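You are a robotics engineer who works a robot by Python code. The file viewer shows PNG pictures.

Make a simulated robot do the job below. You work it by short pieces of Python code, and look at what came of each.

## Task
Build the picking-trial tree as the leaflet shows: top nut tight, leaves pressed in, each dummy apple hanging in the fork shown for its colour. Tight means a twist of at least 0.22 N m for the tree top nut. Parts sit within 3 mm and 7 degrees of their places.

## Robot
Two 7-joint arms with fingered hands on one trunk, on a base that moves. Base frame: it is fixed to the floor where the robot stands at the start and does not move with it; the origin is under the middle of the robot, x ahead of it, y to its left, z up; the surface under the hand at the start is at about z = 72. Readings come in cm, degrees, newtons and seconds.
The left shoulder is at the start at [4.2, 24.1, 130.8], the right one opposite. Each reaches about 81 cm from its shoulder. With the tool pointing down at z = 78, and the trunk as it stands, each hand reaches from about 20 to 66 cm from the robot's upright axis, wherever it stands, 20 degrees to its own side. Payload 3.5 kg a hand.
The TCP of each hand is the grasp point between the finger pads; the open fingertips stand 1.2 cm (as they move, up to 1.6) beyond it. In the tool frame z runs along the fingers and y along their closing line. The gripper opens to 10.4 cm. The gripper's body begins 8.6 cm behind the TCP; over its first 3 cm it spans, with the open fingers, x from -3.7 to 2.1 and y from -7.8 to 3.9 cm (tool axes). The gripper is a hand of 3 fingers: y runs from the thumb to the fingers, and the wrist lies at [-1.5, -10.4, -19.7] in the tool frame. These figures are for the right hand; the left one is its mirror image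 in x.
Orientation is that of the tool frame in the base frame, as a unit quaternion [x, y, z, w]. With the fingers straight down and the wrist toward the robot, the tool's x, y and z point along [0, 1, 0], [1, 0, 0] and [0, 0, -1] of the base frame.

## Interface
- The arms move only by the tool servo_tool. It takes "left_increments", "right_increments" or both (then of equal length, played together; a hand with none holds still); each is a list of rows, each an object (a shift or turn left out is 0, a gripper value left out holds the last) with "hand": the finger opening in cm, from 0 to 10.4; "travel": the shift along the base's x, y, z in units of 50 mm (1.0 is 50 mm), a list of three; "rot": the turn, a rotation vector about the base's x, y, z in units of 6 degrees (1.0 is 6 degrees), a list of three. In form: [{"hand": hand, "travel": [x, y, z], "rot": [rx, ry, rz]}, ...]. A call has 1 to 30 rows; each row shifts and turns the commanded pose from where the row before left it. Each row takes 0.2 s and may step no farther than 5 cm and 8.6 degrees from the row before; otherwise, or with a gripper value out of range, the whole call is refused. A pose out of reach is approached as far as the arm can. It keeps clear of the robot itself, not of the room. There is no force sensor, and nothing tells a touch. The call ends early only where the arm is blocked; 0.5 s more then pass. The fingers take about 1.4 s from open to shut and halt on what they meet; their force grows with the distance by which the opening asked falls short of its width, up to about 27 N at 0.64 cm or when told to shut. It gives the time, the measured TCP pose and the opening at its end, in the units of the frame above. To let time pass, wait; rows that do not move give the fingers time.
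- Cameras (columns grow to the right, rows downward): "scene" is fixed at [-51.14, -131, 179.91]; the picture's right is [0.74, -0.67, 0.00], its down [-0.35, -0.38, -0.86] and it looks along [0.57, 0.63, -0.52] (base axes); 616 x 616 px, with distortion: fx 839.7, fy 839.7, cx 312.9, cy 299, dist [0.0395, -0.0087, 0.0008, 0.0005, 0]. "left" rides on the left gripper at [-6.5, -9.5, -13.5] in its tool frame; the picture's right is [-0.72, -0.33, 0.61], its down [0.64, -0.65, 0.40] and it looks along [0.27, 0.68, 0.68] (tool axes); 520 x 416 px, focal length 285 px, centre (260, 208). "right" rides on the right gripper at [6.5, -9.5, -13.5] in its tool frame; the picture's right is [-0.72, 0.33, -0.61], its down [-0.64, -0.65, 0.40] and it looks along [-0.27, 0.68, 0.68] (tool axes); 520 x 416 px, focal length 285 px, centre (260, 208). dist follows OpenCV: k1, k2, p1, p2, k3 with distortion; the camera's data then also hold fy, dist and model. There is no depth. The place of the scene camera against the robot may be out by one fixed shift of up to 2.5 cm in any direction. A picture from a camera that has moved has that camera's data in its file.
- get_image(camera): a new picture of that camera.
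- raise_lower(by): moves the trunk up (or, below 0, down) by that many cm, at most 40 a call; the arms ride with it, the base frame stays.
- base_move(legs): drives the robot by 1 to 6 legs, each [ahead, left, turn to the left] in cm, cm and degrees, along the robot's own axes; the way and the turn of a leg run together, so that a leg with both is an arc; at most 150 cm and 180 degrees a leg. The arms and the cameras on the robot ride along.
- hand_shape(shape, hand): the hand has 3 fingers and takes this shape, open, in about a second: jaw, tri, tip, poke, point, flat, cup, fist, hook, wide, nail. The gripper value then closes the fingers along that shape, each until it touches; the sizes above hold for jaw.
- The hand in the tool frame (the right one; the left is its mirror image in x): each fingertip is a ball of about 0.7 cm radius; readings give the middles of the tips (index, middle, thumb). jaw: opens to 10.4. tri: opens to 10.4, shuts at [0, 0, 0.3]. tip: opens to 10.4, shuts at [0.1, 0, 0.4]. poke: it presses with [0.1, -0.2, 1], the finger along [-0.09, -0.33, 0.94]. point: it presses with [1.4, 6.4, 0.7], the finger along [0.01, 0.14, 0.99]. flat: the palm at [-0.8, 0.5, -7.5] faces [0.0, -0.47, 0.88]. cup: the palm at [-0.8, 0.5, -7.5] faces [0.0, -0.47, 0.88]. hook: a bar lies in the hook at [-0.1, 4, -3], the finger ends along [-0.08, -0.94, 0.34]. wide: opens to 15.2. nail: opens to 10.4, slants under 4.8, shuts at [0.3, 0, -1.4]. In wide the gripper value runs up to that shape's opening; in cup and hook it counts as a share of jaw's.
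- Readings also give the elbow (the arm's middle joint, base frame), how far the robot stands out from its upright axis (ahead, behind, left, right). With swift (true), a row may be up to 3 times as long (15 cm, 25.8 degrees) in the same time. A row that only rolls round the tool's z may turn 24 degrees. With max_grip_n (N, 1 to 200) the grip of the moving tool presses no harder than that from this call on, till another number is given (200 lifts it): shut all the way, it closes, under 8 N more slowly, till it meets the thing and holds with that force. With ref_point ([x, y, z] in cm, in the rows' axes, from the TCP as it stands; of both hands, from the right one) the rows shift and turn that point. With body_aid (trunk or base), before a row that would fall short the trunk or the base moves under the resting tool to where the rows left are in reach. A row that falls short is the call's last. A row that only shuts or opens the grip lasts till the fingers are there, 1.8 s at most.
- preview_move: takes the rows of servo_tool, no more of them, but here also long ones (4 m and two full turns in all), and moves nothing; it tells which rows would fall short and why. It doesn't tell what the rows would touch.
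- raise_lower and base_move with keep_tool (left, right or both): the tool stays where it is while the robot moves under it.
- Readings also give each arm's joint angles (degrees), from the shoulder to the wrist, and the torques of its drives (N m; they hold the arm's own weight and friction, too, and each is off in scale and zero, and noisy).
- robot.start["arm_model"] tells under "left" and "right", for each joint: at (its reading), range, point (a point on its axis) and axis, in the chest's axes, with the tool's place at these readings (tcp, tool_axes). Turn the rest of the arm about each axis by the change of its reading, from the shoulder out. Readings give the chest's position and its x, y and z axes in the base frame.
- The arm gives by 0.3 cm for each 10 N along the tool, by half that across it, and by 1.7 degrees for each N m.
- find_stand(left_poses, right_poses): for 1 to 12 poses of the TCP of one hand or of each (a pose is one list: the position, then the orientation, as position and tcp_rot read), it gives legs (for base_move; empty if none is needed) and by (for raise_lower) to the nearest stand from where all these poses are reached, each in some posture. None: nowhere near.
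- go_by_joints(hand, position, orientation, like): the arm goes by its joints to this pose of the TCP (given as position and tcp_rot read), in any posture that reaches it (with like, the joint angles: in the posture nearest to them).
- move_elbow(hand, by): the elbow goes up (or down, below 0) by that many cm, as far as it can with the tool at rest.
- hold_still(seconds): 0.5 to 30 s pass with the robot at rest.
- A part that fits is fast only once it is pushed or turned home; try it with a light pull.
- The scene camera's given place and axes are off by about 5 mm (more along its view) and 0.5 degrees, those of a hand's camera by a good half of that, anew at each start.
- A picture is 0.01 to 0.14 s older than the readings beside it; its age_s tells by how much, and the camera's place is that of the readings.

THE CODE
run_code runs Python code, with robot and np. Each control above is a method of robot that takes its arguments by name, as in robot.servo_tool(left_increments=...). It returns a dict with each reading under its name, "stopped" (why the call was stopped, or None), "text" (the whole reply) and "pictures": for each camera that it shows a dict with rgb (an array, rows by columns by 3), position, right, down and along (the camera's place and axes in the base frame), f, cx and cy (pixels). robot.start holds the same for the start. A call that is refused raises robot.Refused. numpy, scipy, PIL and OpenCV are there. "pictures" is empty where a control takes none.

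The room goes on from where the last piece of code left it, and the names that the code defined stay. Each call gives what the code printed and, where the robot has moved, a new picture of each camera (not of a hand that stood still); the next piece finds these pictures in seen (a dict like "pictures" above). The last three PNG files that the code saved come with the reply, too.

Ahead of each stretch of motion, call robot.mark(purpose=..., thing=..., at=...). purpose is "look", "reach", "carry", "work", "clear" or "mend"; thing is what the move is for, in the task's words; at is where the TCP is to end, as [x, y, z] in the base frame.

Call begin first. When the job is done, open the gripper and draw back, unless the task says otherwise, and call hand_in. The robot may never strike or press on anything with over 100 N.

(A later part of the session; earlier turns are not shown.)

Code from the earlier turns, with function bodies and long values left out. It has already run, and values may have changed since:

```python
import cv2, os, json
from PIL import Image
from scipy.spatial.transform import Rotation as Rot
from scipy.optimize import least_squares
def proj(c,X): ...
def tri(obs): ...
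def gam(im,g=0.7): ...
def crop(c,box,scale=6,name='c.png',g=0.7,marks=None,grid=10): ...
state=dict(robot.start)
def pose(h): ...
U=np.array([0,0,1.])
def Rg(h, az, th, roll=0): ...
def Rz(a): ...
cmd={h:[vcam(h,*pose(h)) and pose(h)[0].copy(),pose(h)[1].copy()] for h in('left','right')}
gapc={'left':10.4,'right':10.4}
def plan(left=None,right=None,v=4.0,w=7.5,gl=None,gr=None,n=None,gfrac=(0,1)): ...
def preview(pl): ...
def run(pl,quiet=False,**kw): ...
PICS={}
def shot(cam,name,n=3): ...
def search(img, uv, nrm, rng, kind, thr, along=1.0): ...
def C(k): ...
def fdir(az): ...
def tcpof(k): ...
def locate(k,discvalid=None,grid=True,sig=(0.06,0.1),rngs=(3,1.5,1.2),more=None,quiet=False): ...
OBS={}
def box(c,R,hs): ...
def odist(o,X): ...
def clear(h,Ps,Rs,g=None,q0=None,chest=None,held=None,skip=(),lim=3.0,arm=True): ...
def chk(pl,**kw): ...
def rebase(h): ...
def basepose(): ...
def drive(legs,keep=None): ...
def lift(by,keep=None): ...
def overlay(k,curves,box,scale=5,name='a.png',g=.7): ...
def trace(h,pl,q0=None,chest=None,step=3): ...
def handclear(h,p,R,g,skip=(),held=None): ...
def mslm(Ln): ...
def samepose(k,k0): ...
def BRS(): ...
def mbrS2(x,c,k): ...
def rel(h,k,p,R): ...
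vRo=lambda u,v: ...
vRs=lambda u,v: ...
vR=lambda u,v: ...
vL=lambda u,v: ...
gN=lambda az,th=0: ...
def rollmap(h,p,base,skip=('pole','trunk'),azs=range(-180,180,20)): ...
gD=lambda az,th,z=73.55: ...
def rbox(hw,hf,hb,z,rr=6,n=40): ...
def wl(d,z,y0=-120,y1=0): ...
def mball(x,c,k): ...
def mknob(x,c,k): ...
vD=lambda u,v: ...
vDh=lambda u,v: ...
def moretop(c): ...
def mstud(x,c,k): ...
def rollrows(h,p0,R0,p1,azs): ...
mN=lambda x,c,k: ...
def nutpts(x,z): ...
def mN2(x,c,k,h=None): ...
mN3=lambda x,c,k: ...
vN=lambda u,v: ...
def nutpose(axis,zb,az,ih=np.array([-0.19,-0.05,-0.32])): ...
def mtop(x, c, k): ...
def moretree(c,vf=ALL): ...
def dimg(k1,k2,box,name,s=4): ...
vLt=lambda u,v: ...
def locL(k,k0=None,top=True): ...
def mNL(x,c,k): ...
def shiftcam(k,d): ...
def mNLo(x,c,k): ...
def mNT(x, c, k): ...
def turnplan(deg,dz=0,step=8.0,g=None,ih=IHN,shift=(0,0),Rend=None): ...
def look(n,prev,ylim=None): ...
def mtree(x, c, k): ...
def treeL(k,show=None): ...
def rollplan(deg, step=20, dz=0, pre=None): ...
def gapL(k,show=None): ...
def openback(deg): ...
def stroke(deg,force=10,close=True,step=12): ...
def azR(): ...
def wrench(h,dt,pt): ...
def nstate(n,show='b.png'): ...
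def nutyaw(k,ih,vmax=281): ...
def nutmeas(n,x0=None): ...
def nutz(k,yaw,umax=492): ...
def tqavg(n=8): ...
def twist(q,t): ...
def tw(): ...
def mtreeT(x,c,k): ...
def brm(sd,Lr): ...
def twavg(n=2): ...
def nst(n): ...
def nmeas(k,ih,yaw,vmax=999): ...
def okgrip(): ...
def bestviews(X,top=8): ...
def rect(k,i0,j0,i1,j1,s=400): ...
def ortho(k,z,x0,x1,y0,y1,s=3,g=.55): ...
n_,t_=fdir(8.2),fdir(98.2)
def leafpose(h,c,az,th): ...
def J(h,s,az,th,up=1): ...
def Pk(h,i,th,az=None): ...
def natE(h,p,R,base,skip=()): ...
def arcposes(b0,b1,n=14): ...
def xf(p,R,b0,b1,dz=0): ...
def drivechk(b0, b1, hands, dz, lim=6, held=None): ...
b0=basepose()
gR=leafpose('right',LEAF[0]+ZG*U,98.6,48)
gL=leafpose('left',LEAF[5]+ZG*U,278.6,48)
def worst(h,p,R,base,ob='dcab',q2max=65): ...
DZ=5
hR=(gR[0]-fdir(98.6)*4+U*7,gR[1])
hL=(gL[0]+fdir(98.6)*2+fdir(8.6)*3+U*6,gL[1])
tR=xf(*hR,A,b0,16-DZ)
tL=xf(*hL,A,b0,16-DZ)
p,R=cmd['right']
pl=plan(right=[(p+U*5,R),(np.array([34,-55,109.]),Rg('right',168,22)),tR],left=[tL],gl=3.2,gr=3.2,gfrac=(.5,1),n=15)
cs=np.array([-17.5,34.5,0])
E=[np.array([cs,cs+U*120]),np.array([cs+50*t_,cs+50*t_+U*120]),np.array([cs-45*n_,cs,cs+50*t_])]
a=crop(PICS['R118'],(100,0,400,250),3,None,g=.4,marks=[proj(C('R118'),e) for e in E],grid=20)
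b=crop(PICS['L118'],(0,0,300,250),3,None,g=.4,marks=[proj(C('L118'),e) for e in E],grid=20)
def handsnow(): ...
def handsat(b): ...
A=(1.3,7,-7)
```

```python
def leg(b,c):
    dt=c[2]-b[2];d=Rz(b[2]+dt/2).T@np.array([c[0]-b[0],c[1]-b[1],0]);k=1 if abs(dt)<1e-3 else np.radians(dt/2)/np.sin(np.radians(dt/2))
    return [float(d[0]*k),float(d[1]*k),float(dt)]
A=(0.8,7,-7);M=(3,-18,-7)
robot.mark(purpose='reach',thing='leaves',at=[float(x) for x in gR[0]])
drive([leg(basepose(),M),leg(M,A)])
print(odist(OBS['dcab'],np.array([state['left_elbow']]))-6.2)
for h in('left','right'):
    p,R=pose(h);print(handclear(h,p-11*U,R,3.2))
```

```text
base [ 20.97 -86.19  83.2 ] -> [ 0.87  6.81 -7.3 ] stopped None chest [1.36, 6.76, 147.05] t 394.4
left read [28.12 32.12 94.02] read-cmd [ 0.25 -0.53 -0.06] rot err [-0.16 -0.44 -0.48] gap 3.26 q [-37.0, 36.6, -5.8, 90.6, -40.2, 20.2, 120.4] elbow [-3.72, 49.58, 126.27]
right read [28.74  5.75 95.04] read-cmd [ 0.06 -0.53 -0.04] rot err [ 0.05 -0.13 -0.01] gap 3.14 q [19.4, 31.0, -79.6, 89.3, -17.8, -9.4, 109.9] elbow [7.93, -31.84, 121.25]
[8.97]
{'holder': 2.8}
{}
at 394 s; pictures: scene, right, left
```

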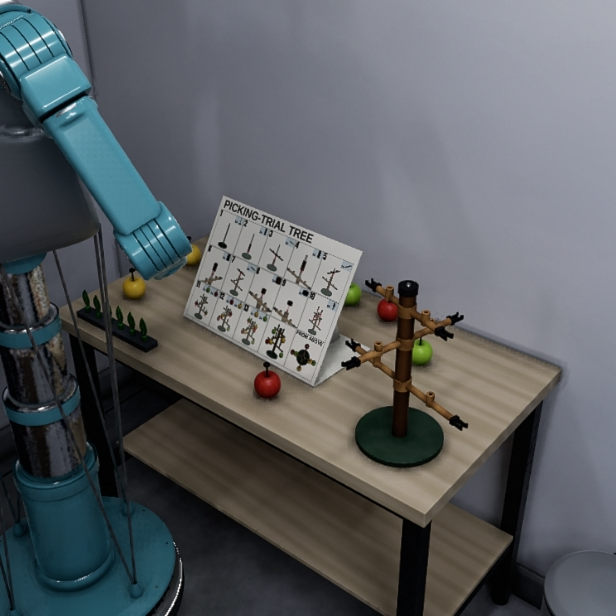

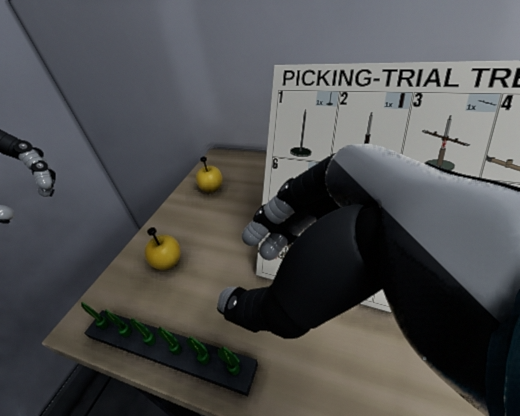

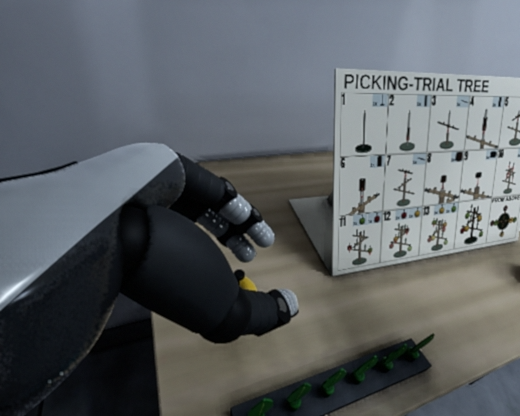

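```python
shot('right','R119');shot('left','L119');shot('scene','S119',5)
lift(-11)
rebase('left');rebase('right')
shot('right','R120');shot('left','L120');shot('scene','S120')
print(odist(OBS['dcab'],np.array([state['left_elbow']]))-6.2)
Image.fromarray(np.hstack([cv2.resize(gam(PICS[k]['rgb'],.6),None,fx=1.8,fy=1.8,interpolation=cv2.INTER_CUBIC) for k in('R120','L120')])).save('a.png')
```

```text
trunk None [2.28, 6.6, 136.08] 2.120427840730745 [-45.5, 29.9] t 396.4
left read [28.19 32.24 83.24] read-cmd [ 0.32 -0.41  0.16] rot err [-0.16 -0.44 -0.48] gap 3.26 q [-35.0, 46.0, -16.9, 91.4, 0.6, 17.0, 87.1] elbow [-0.39, 52.53, 117.16]
right read [28.79  5.61 84.07] read-cmd [ 0.11 -0.67 -0.01] rot err [ 0.38 -0.14  0.06] gap 3.14 q [11.5, 29.6, -67.6, 91.0, 17.2, -10.2, 66.1] elbow [5.12, -30.78, 109.16]
[12.69]
at 396 s; pictures: scene, right, left, a.png
```

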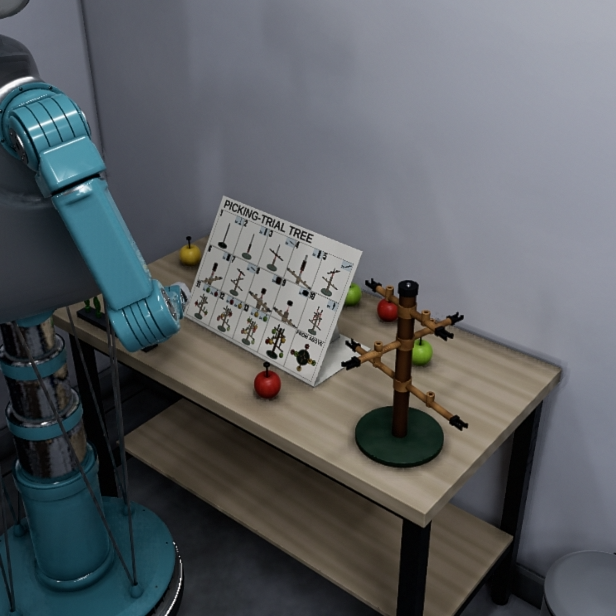

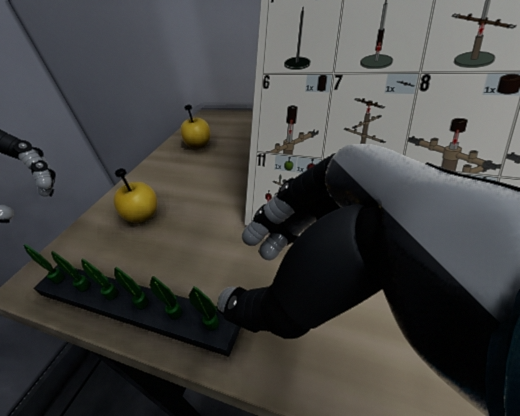

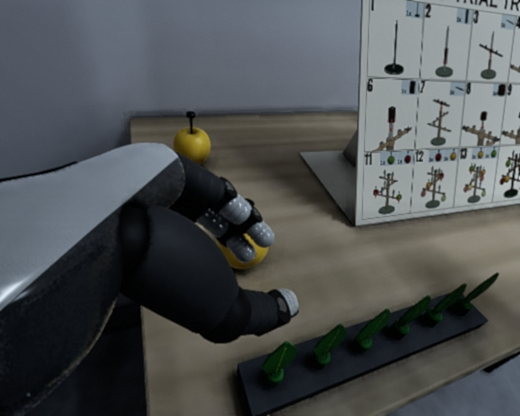

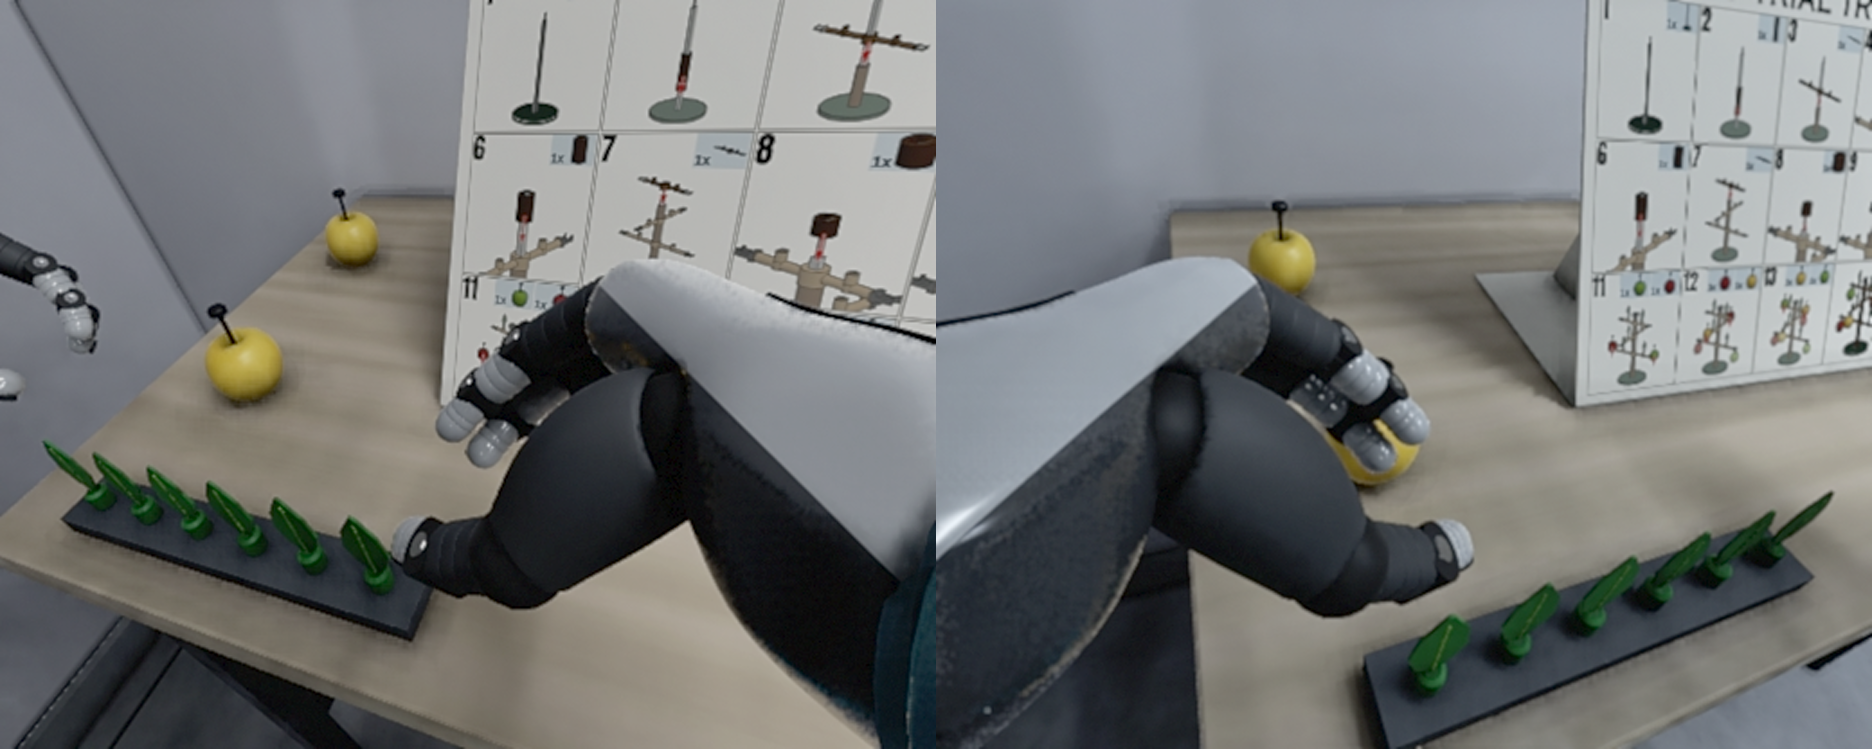

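```python
for k in('R119','L119','R120','L120'): locate(k,None,grid=True,rngs=(5,3,1.5,1.2),sig=(.12,.2))
crop(PICS['R120'],(15,235,250,365),7,'a.png',g=.5)
crop(PICS['L120'],(230,260,510,416),6,'b.png',g=.5)
```

```text
locate R119 [ 0.04  0.02  0.02  0.03  0.17 -0.06] [89] med 0.18
locate L119 [ 0.07  0.01 -0.12  0.03  0.21  0.08] [278] med 0.12
locate R120 [-0.    0.07 -0.09 -0.03  0.12 -0.01] [61] med 0.14
locate L120 [ 0.04  0.04  0.01  0.07 -0.06  0.02] [228] med 0.11
at 396 s; pictures: a.png, b.png
```

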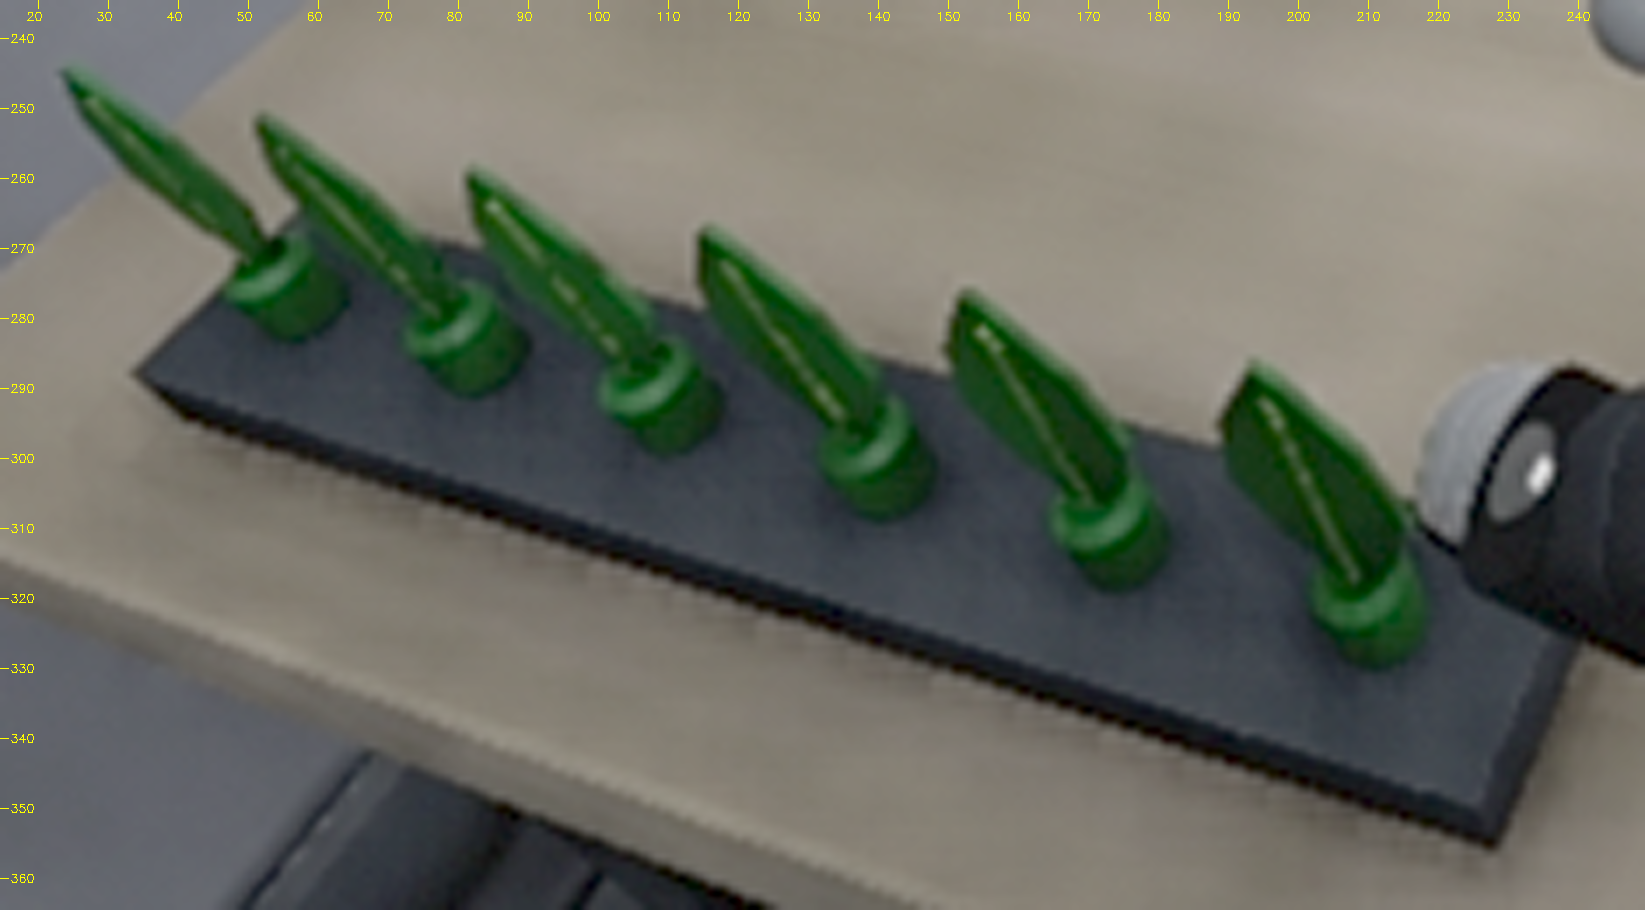

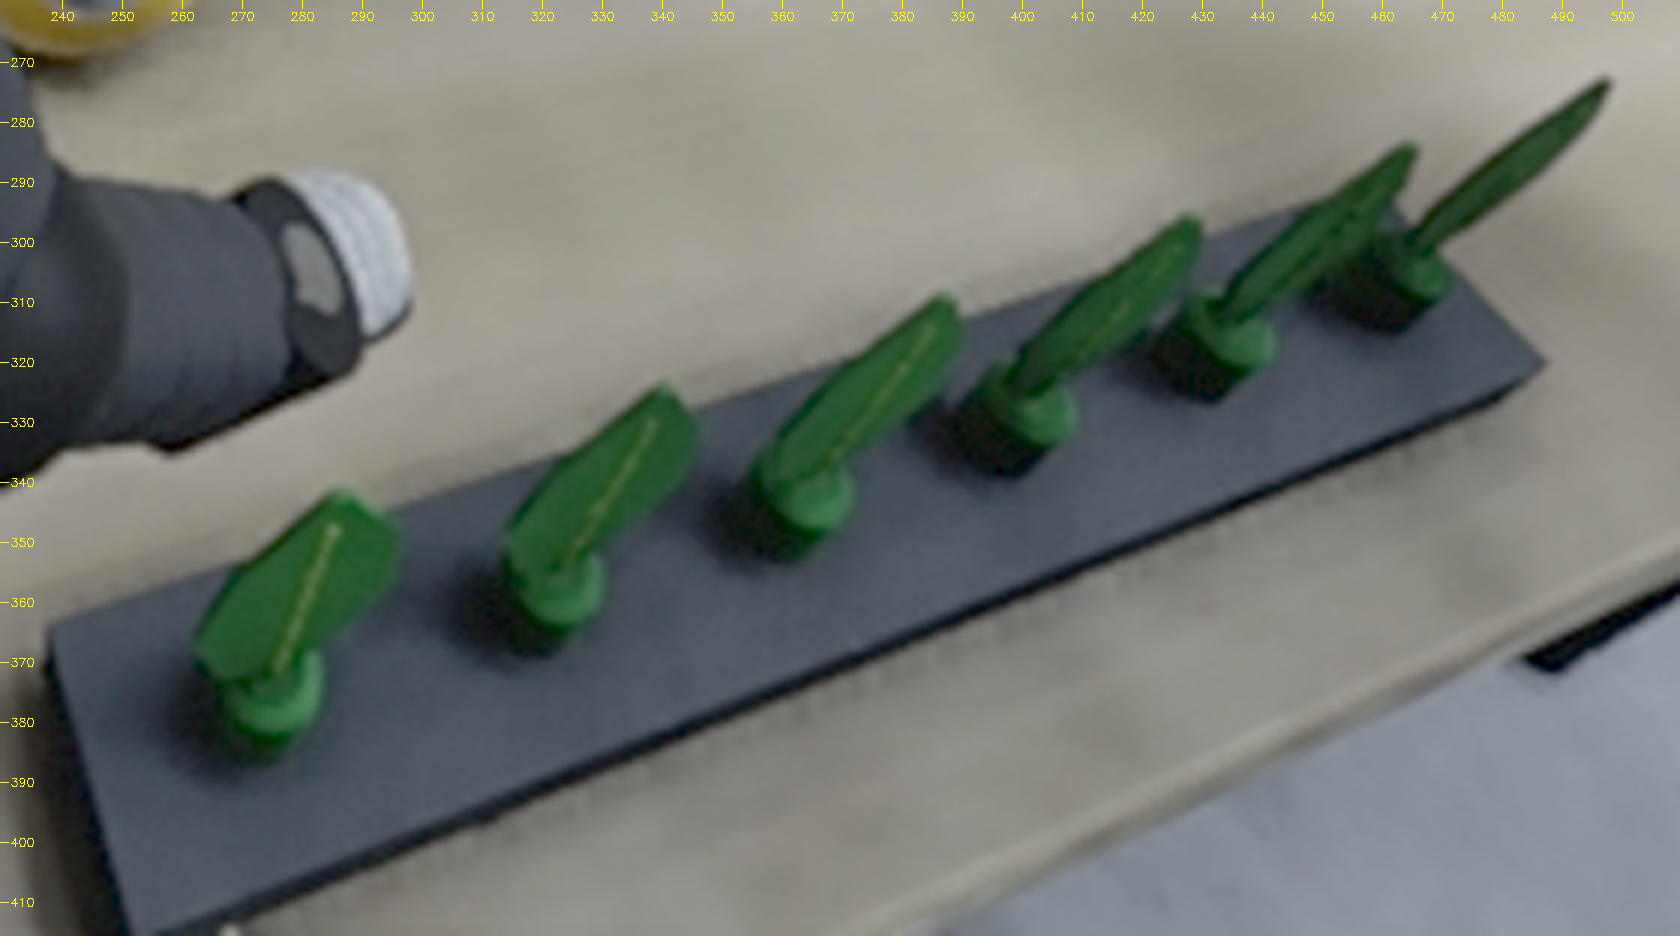

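```python
TR=[(24,244.7),(52,251.5),(82,259.3),(115.5,267.5),(152.5,276.5),(193.7,287)][::-1]
TL=[(286.3,342),(340,324.3),(387,309.3),(428.5,296),(465,284),(497.5,273)][::-1]
CR=[(52.5,273),(78.5,280),(106.5,288),(138,297),(172,307),(209,318.5)][::-1]
CL=[(275,373.5),(322.5,356.5),(364,340.5),(401,326),(434.5,314),(464,303)][::-1]
TIP=[]
for a,b,c_,d in zip(TR,TL,CR,CL):
    x=tri([(C('R120'),a),(C('L120'),b)]);TIP.append(x[0]);print(x,tri([(C('R120'),c_),(C('L120'),d)]))
for a,b in(((34,288),(250,416.5)),((229,351.5),(487.5,320))): print(tri([(C('R120'),a),(C('L120'),b)]))
def vplane(k,o,az,w,z0,z1,s=60,g=.5):
    ss=np.arange(-w,w,1/s);zz=np.arange(z1,z0,-1/s);Z,S_=np.meshgrid(zz,ss,indexing='ij');P=np.r_[o[:2],0]+S_.ravel()[:,None]*fdir(az)+Z.ravel()[:,None]*U
    u=proj(C(k),P).reshape(*Z.shape,2).astype(np.float32);im=np.ascontiguousarray(cv2.remap(gam(PICS[k]['rgb'],g),u[...,0],u[...,1],cv2.INTER_CUBIC))
    for z in range(int(np.ceil(z0)),int(z1)+1): r_=int((z1-z)*s);cv2.line(im,(0,r_),(12,r_),(255,255,0),1);cv2.putText(im,str(z),(14,r_+4),0,.4,(255,255,0),1)
    for x in range(-int(w),int(w)+1): c_=int((x+w)*s);cv2.line(im,(c_,0),(c_,im.shape[0]),(255,255,0),1)
    return im
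Image.fromarray(np.hstack([vplane('R120',TIP[0],98.4,2,73,80),vplane('L120',TIP[5],98.4,2,73,80),vplane('L120',TIP[4],98.4,2,73,80),vplane('R120',TIP[1],98.4,2,73,80),vplane('S119',TIP[0],98.4,2,73,80),vplane('S119',TIP[5],98.4,2,73,80)])).save('a.png')
```

```text
(array([27.83, 11.17, 79.45]), [array([-0. ,  0.1]), array([-0.1, -0.1])]) (array([27.84, 11.13, 74.55]), [array([ 0.3, -0.7]), array([0.3, 0.6])])
(array([27.24, 15.15, 79.44]), [array([-0.1,  0.3]), array([-0.1, -0.3])]) (array([27.25, 15.08, 74.61]), [array([ 0.1, -0.1]), array([0.1, 0.2])])
(array([26.64, 19.11, 79.43]), [array([-0.1,  0.1]), array([-0.1, -0.1])]) (array([26.66, 19.07, 74.64]), [array([ 0.1, -0.1]), array([0.1, 0.1])])
(array([26.05, 23.09, 79.43]), [array([ 0.1, -0.1]), array([0.1, 0.2])]) (array([26.01, 23.07, 74.69]), [array([-0.1,  0.2]), array([-0.1, -0.3])])
(array([25.48, 27.04, 79.45]), [array([ 0.1, -0.2]), array([0.1, 0.3])]) (array([25.39, 27.  , 74.69]), [array([-0.3,  0.4]), array([-0.2, -0.7])])
(array([24.85, 30.98, 79.5 ]), [array([ 0.2, -0.3]), array([0.1, 0.6])]) (array([24.79, 30.95, 74.68]), [array([-0.1,  0.1]), array([-0.1, -0.3])])
(array([22.84, 33.  , 73.26]), [array([ 0.1, -0.1]), array([0. , 0.2])])
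(array([26.5 ,  8.47, 73.14]), [array([ 0.1, -0.3]), array([0.2, 0.3])])
at 396 s; pictures: a.png
```

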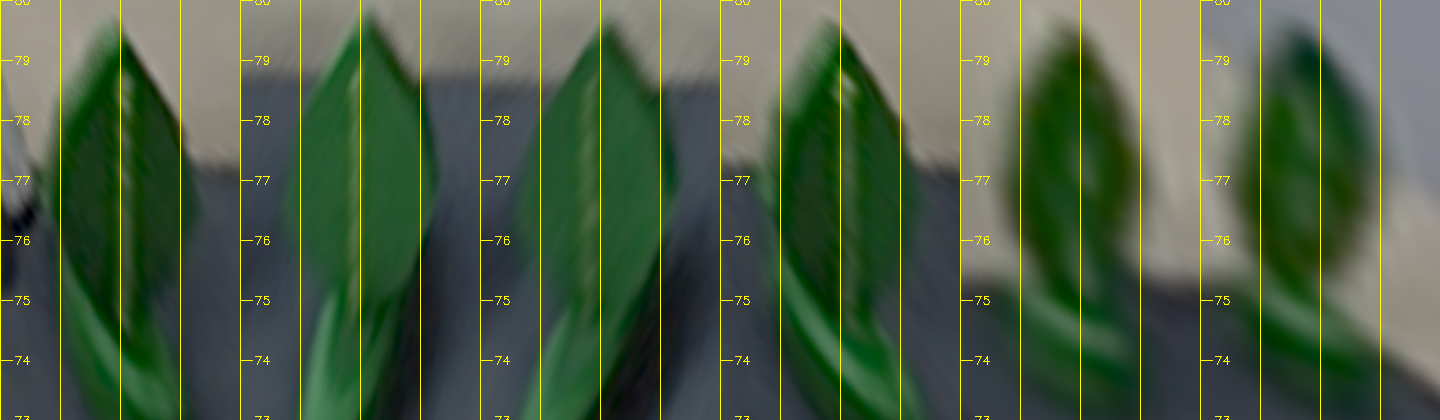

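```python
RAZ=98.66
LEAF=[np.array([27.84,11.15,0])+4.005*i*fdir(RAZ) for i in range(6)]
ZG=76.5;HG=ZG-73.2
OBS['holder']=box(np.r_[(LEAF[2]+LEAF[3])[:2]/2,72.55],Rz(RAZ-90),(1.75,12.5,.65))
for i in range(6): OBS['leaf%d'%i]=box(LEAF[i]+76.3*U,Rz(RAZ-90),(.2,1.1,3.15))
for k in('R119','R120','L119','L120'): print(k,tcpof(k)[0]-PICS[k]['tcp'][0] if isinstance(tcpof(k),tuple) else tcpof(k)-PICS[k]['tcp'][0])
gR=leafpose('right',LEAF[0]+ZG*U,RAZ,48);gL=leafpose('left',LEAF[5]+ZG*U,RAZ+180,48)
pl=plan(right=[(gR[0]+U*2.5-fdir(RAZ)*2,gR[1]),gR],left=[(gL[0]+U*3+fdir(RAZ)*1.5,gL[1]),gL],v=2)
chk(pl);preview(pl)
for h in pl: trace(h,pl)
```

```text
R119 [ 0.05  0.03 -0.02]
R120 [-0.1   0.09  0.09]
L119 [-0.13  0.06  0.05]
L120 [-0.21 -0.06 -0.08]
left clearances {('leaf5', 'hand'): (1.2, 5), ('holder', 'hand'): (1.8, 7), ('leaf4', 'hand'): (2.3, 7)} end q [-29.  36. -21.  75.  -3.  26.  83.] max ik err 0.0 elbow [ -1.26  48.32 113.3 ]
right clearances {('leaf0', 'hand'): (1.2, 5), ('holder', 'hand'): (1.8, 7), ('leaf1', 'hand'): (2.3, 7)} end q [ 11.  14. -70.  65.  14.   1.  63.] max ik err 0.0 elbow [  6.27 -22.92 106.64]
every row is in reach
left fingertips at the last pose, as now bent (base frame): [[27.1, 30.6, 76.9], [27.0, 31.8, 75.7], [22.5, 30.4, 76.6]]
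right fingertips at the last pose, as now bent (base frame): [[30.1, 12.2, 77.1], [30.2, 11.1, 75.8], [25.5, 11.0, 76.7]]
   [28. 32. 83.] [-35.  45. -17.  91.   0.  18.  87.] 0.0 [ -1.  52. 117.]
   [25. 33. 80.] [-36.  40. -17.  83.  -1.  23.  84.] 0.0 [ -2.  51. 116.]
   [25. 31. 77.] [-29.  36. -21.  75.  -3.  26.  83.] 0.0 [ -1.  48. 113.]
   [29.  6. 84.] [ 12.  29. -68.  89.  17.  -9.  66.] 0.0 [  5. -30. 109.]
   [28.  9. 80.] [ 11.  21. -69.  77.  15.  -4.  64.] 0.0 [  6. -26. 107.]
   [28. 11. 77.] [ 11.  14. -70.  65.  14.   1.  63.] 0.0 [  6. -23. 107.]
at 396 s; pictures: scene
```

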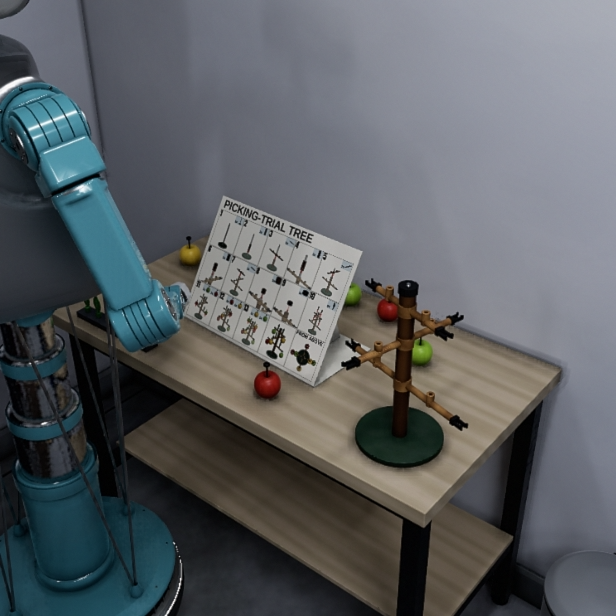

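```python
robot.mark(purpose='reach',thing='leaves',at=[float(x) for x in gR[0]])
run(pl)
shot('right','R121');shot('left','L121')
def leafcurves(base,az,tilt=(0,0),pin=1.0):
    # base = centre of collar bottom
    R=Rot.from_rotvec([tilt[0],tilt[1],0],degrees=True).as_matrix()@Rz(az);o=[]
    ol=[(0.25,1.35),(0.85,2.3),(1.1,3.5),(0.85,4.9),(0,6.25)];ol=ol+[(-a,b) for a,b in ol[::-1]]
    o.append(np.array([base+R@[a,0,b] for a,b in ol]))
    t=np.linspace(0,2*np.pi,30)
    for r,z in((.7,0),(.7,1.25),(.3,-pin)): o.append(base+np.c_[r*np.cos(t),r*np.sin(t),0*t+z]@R.T)
    return o
for k in('R121','L121'): locate(k,None,grid=True,rngs=(5,3,1.5,1.2),sig=(.12,.2))
a=overlay('R121',sum([leafcurves(LEAF[i]+73.2*U,RAZ) for i in(0,1,2)],[]),(120,190,320,340),5,None,g=.55)
b=overlay('L121',sum([leafcurves(LEAF[i]+73.2*U,RAZ) for i in(5,4,3)],[]),(200,190,400,340),5,None,g=.55)
Image.fromarray(np.hstack([a,b])).save('a.png')
```

```text
left read [24.72 31.09 76.76] read-cmd [-0.09  0.02 -0.12] rot err [0.01 0.26 0.1 ] gap 3.26 q [-29.4, 35.9, -21.1, 74.8, -2.0, 25.6, 82.2] elbow [-1.21, 48.33, 113.27]
right read [27.95 11.26 76.92] read-cmd [0.09 0.23 0.04] rot err [ 0.1   0.24 -0.21] gap 3.14 q [10.8, 13.8, -68.9, 65.8, 14.4, 0.5, 62.9] elbow [6.31, -22.61, 106.56]
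locate R121 [-0.15 -0.03 -0.21 -0.08  0.12  0.02] [36] med 0.11
locate L121 [-0.01 -0.02  0.02  0.04 -0.06  0.1 ] [141] med 0.15
at 398 s; pictures: scene, right, left, a.png
```

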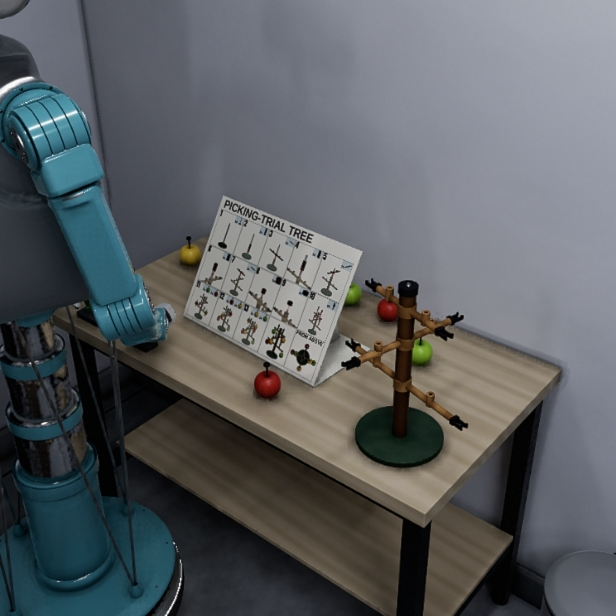

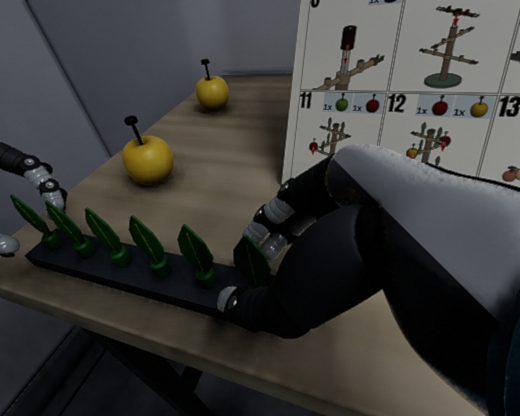

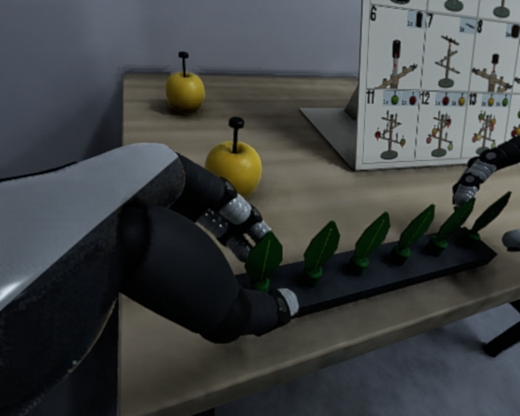

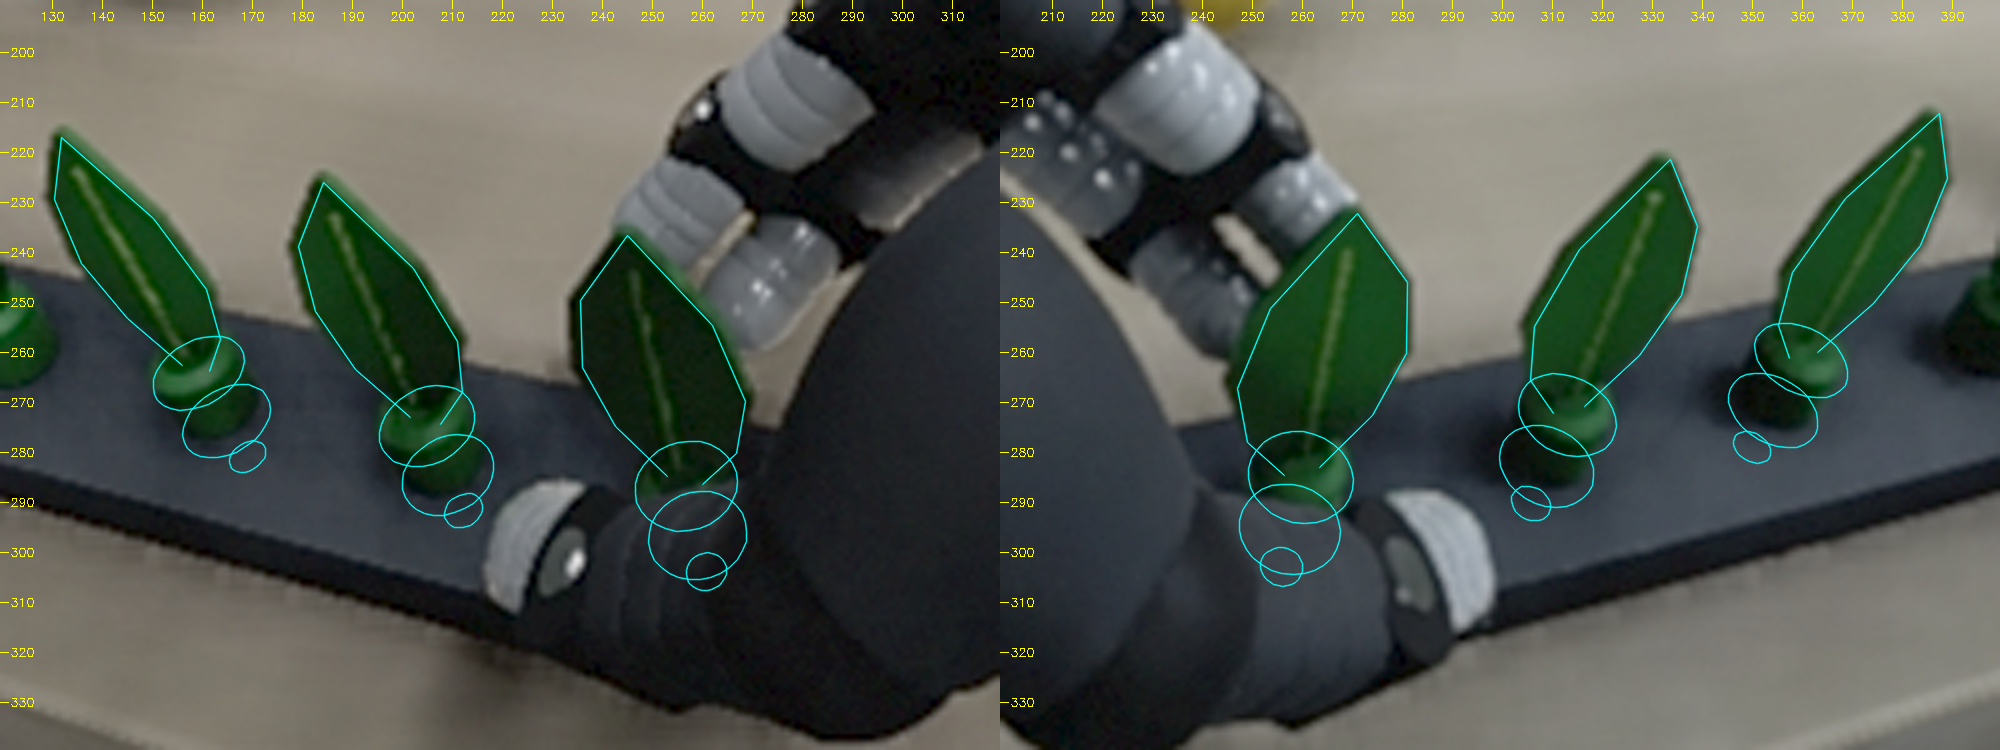

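```python
# leaf frame: origin = centre of collar bottom, x in blade plane, z up
LS=dict(t=.12,rc=.6,hc=1.1,w0=.25,z0=1.1,w1=.85,z1=2.05,w2=1.1,z2=3.25,w3=.85,z3=4.65,z4=6.0,rp=.28,lp=1.0)
def leafpts(cl,S,parts='bcp'):
    A=[];N=[];T=[];K=[]
    if 'b' in parts:
        ol=[(S['w0'],S['z0']),(S['w1'],S['z1']),(S['w2'],S['z2']),(S['w3'],S['z3']),(0,S['z4'])]
        for sg in(1,-1):
            for i in range(4):
                a=np.array([sg*ol[i][0],0,ol[i][1]]);b=np.array([sg*ol[i+1][0],0,ol[i+1][1]]);d=(b-a)/np.linalg.norm(b-a);n=np.array([sg*d[2],0,-sg*d[0]])
                side=np.sign(cl[1])*(-1 if n@(cl-(a+b)/2)>0 else 1)
                for s in np.linspace(.2,.8,7): A.append(a+s*(b-a)+[0,side*S['t'],0]);N.append(n);T.append(d);K.append('b')
    def cylp(r,z0,z1,tag,nz,rim=True):
        a0=np.arctan2(cl[1],cl[0]);da=np.arccos(min(r/np.hypot(cl[0],cl[1]),1))
        for sg in(1,-1):
            n=np.array([np.cos(a0+sg*da),np.sin(a0+sg*da),0])
            for z in np.linspace(z0,z1,nz+2)[1:-1]: A.append(r*n+z*U);N.append(n);T.append(U);K.append(tag)
        if rim:
            for a in a0+np.linspace(-1,1,9)*da*.8:
                n=np.array([np.cos(a),np.sin(a),0]);A.append(r*n+z0*U);N.append(n*.5-U);T.append(np.cross(U,n));K.append(tag+'r')
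    if 'c' in parts: cylp(S['rc'],0,S['hc']-.1,'c',6)
    if 'p' in parts: cylp(S['rp'],-S['lp'],-.1,'p',6)
    return np.array(A),np.array(N),np.array(T),np.array(K)
def green(img,uv):
    v=cv2.remap(img.astype(np.float32),uv[:,0].astype(np.float32)[None],uv[:,1].astype(np.float32)[None],cv2.INTER_LINEAR)[0]
    return (v[:,1]-(v[:,0]+v[:,2])/2)/(v[:,1]+6)
def leaffit(items,x0,sig,shape=(),rngs=(2.5,1.5,1.2),show='a.png',quiet=False,gth=.2,sc=7):
    # items: list of (key, posefun(x)->(p,R), parts); shape params appended to x
    n0=len(x0);x=np.r_[x0,[LS[s] for s in shape]].astype(float);xm=x.copy();sg=np.r_[sig,[.2]*len(shape)];cams={k:C(k) for k,_,_ in items}
    def mod(x,it):
        k,pf,parts=it;S=dict(LS);S.update(zip(shape,x[n0:]));p,R=pf(x);A,N,T,K=leafpts(R.T@(cams[k]['position']-p),S,parts);return p+A@R.T,N@R.T,T@R.T,K
    for rng in rngs:
        O=[]
        for it in items:
            k=it[0];c=cams[k];A,N,T,K=mod(x,it);ua=proj(c,A);t=proj(c,A+.05*T)-ua;t/=np.linalg.norm(t,axis=1)[:,None];n=np.c_[-t[:,1],t[:,0]];n*=np.sign(((proj(c,A+.05*N)-ua)*n).sum(1))[:,None]
            img=PICS[k]['rgb'];q,ok,m=search(img.astype(np.float32),ua,n,rng,'edge',1.5,along=.7);q=np.nan_to_num(q)
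            gi=green(img,q-1.5*n);go=green(img,q+2.5*n);ok&=(gi>gth)&(go<gi-gth*.6)&(go<.25)
            O.append((q,n,ok))
        def f(x,raw=False):
            o=[((proj(cams[it[0]],mod(x,it)[0])-q)*n).sum(1)[ok] for it,(q,n,ok) in zip(items,O)]
            if raw: return o
            d=np.concatenate(o);return np.r_[d/.35/(1+(d/.5)**2)**.3,(x-xm)/sg]
        r=least_squares(f,x);x=r.x
    sd=np.sqrt(np.diag(np.linalg.pinv(r.jac.T@r.jac)))
    if not quiet: print('leaf',x[:n0].round(3).tolist(),'sd',sd[:n0].round(3).tolist(),dict(zip(shape,x[n0:].round(3).tolist())),[(it[0],len(d),round(float(np.median(np.abs(d))),2) if len(d) else None) for it,d in zip(items,f(x,True))])
    if show:
        T_=[]
        for it,(q,n,ok) in list(zip(items,O))[:8]:
            k=it[0];ua=proj(cams[k],mod(x,it)[0]);lo=np.maximum(ua.min(0)-10,0).astype(int);hi=(ua.max(0)+10).astype(int);s=min(12,sc*90/(hi[1]-lo[1]),1900/min(len(items),8)/(hi[0]-lo[0]));im=crop(PICS[k],(*lo,*hi),s,None,g=.5)
            for u,o in zip(ua,ok): cv2.circle(im,tuple(np.round((u-lo+.5)*s-.5).astype(int)),1,(0,255,255) if o else (255,0,0),-1)
            T_.append(im)
        H=max(t.shape[0] for t in T_);Image.fromarray(np.hstack([np.pad(t,((0,H-t.shape[0]),(0,4),(0,0))) for t in T_])).save(show)
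    return x
def rowpose(i): return lambda x:(np.array([x[0],x[1],x[2]])+x[4]*i*fdir(x[3]),Rz(x[3]))
its=[(k,rowpose(i),'bc') for k,ii in(('R121',(1,2)),('L121',(4,3)),('R120',(0,1)),('L120',(5,4)),('R120',(2,3,4,5)),('L120',(3,2,1,0)),('R121',(0,3,4)),('L121',(5,2,1))) for i in ii]
sh=('t','rc','w1','z1','w2','z2','w3','z3','z4')
x=leaffit(its,[27.84,11.15,73.45,RAZ,4.005],[.2,.2,.2,1,.05],sh)
```

```text
leaf [27.856, 11.183, 73.428, 98.525, 4.011] sd [0.002, 0.003, 0.008, 0.01, 0.001] {'t': 0.069, 'rc': 0.634, 'w1': 0.868, 'z1': 2.208, 'w2': 1.234, 'z2': 3.284, 'w3': 0.979, 'z3': 4.636, 'z4': 6.211} [('R121', 63, 0.22), ('R121', 67, 0.25), ('L121', 58, 0.15), ('L121', 58, 0.21), ('R120', 63, 0.23), ('R120', 61, 0.22), ('L120', 57, 0.22), ('L120', 57, 0.24), ('R120', 59, 0.22), ('R120', 55, 0.27), ('R120', 56, 0.24), ('R120', 58, 0.28), ('L120', 56, 0.15), ('L120', 48, 0.15), ('L120', 42, 0.1), ('L120', 49, 0.21), ('R121', 39, 0.15), ('R121', 68, 0.31), ('R121', 58, 0.31), ('L121', 49, 0.17), ('L121', 53, 0.12), ('L121', 51, 0.2)]
at 398 s; pictures: a.png
```

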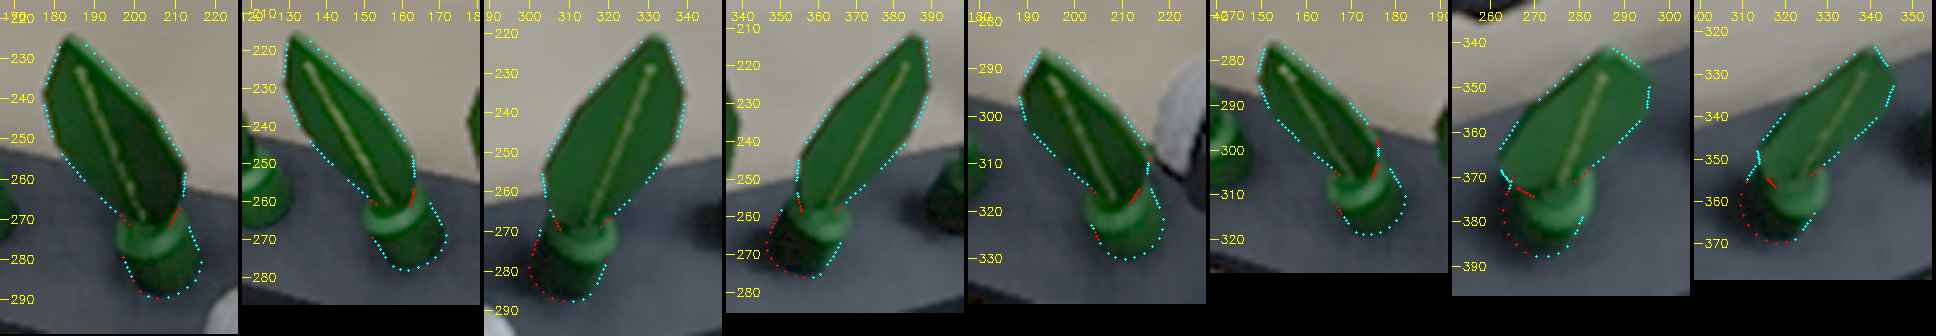

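```python
LS.update(zip(sh,x[5:]));XROW=x[:5].copy();RAZ=x[3];ZC=x[2];LEAF=[np.array([x[0],x[1],0])+x[4]*i*fdir(RAZ) for i in range(6)]
def rowloc(k,ii,quiet=False):
    # refine the camera's place on the standing leaves
    x=leaffit([(k,(lambda i:lambda x:(LEAF[i]+ZC*U+x[:3],Rz(RAZ)))(i),'bc') for i in ii],[0,0,0],[.15]*3,show=None,quiet=quiet);return x
for k,i,ii in(('R121',0,(0,1,2)),('L121',5,(5,4,3))):
    d=rowloc(k,ii);p,R=tcpof(k);h=PICS[k]['cam']
    print(k,'blade centre in tool',R.T@(LEAF[i]+ZG*U+d-p),'by reading',PICS[k]['tcp'][1].T@(LEAF[i]+ZG*U-PICS[k]['tcp'][0]),'by cmd',cmd[h][1].T@(LEAF[i]+ZG*U-cmd[h][0]),state[h+'_fingertips'])
```

```text
leaf [0.008, -0.005, 0.033] sd [0.007, 0.01, 0.014] {} [('R121', 40, 0.18), ('R121', 63, 0.12), ('R121', 66, 0.16)]
R121 blade centre in tool [-0.41  0.04  0.26] by reading [-0.35 -0.1   0.23] by cmd [-0.18  0.02  0.37] [[0.64, 2.25, 0.42], [-1.03, 2.38, 0.42], [0.01, -2.44, 0.32]]
leaf [0.046, -0.027, -0.054] sd [0.009, 0.007, 0.012] {} [('L121', 50, 0.17), ('L121', 58, 0.08), ('L121', 57, 0.14)]
L121 blade centre in tool [0.14 0.29 0.15] by reading [0.13 0.15 0.25] by cmd [0.24 0.07 0.31] [[-0.61, 2.16, 0.42], [1.13, 2.32, 0.37], [-0.07, -2.41, 0.28]]
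at 398 s; pictures: none, as the robot has not moved
```

```python
def ballcurve(c,X,r):
    d=X-c['position'];d/=np.linalg.norm(d);a=np.cross(d,U);a/=np.linalg.norm(a);b=np.cross(d,a);t=np.linspace(0,2*np.pi,30);return X+r*(np.outer(np.cos(t),a)+np.outer(np.sin(t),b))
def tipsw(k,p=None):
    p,R=p or tcpof(k);return p+np.array(PICS[k]['tips'])@R.T
a=overlay('R121',[ballcurve(C('R121'),X,.7) for X in tipsw('L121')],(0,160,90,270),6,None,g=.55)
b=overlay('L121',[ballcurve(C('L121'),X,.7) for X in tipsw('R121')],(440,160,520,270),6,None,g=.55)
c_=overlay('R121',[ballcurve(C('R121'),X,.7) for X in tipsw('R121')],(205,210,285,320),6,None,g=.55)
d=overlay('L121',[ballcurve(C('L121'),X,.7) for X in tipsw('L121')],(225,210,305,320),6,None,g=.55)
Image.fromarray(np.hstack([a,b,c_,d])).save('a.png')
```

```text
at 398 s; pictures: a.png
```

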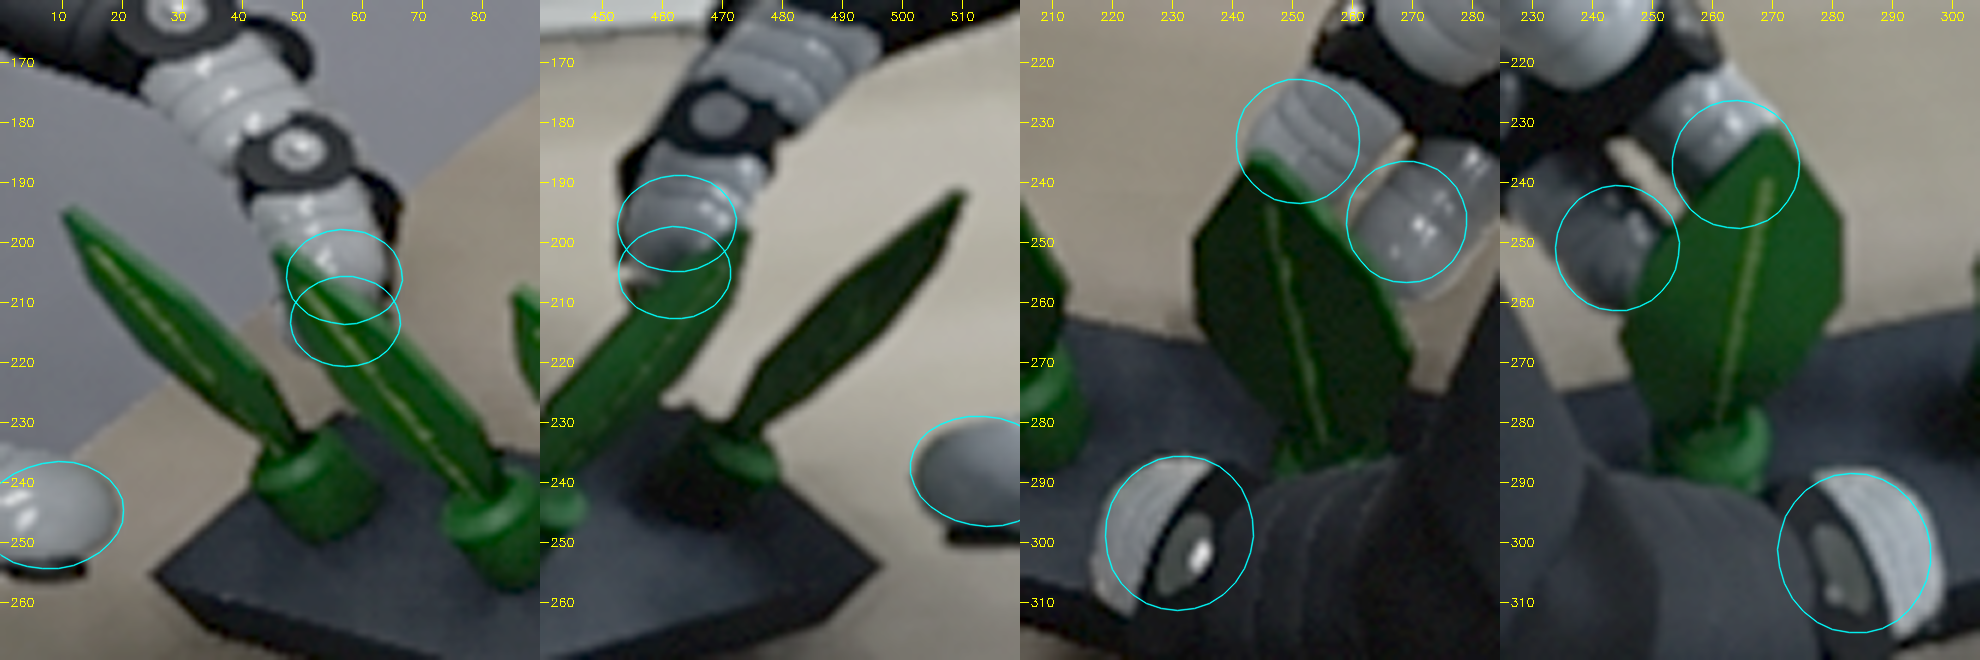

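```python
def nud(h,d): return [(cmd[h][0]+cmd[h][1]@np.array(d,float),cmd[h][1])]
pl=plan(right=nud('right',[-.15,.12,-.05]),left=nud('left',[-.03,.25,-.12]),gl=1.0,gr=1.0,n=2)
for h in pl: pl[h]['rows']+=[dict(),dict(hand=0.)];pl[h]['g']=0
run(pl,max_grip_n=15)
print(state['left_fingertips'],state['right_fingertips'])
shot('right','R122');shot('left','L122')
a=crop(PICS['R122'],(200,190,320,330),7,None,g=.5);b=crop(PICS['L122'],(200,190,320,330),7,None,g=.5)
Image.fromarray(np.hstack([a,b])).save('b.png')
```

```text
left read [25.04 31.04 76.89] read-cmd [-0.   -0.14 -0.1 ] rot err [0.01 0.26 0.1 ] gap 0.03 q [-29.2, 36.3, -21.2, 75.1, -1.9, 25.3, 82.5] elbow [-1.13, 48.57, 113.47]
right read [28.03 11.13 76.81] read-cmd [0.03 0.22 0.01] rot err [-0.09  0.33 -0.43] gap 0.01 q [11.1, 13.7, -69.2, 65.2, 14.6, 0.9, 63.0] elbow [6.24, -22.73, 106.65]
[[-0.51, 0.37, 0.34], [1.06, 0.44, 0.42], [-0.07, -0.78, 0.18]] [[0.48, 0.53, 0.46], [-0.98, 0.64, 0.41], [0.02, -0.64, 0.15]]
at 401 s; pictures: scene, right, left, b.png
```

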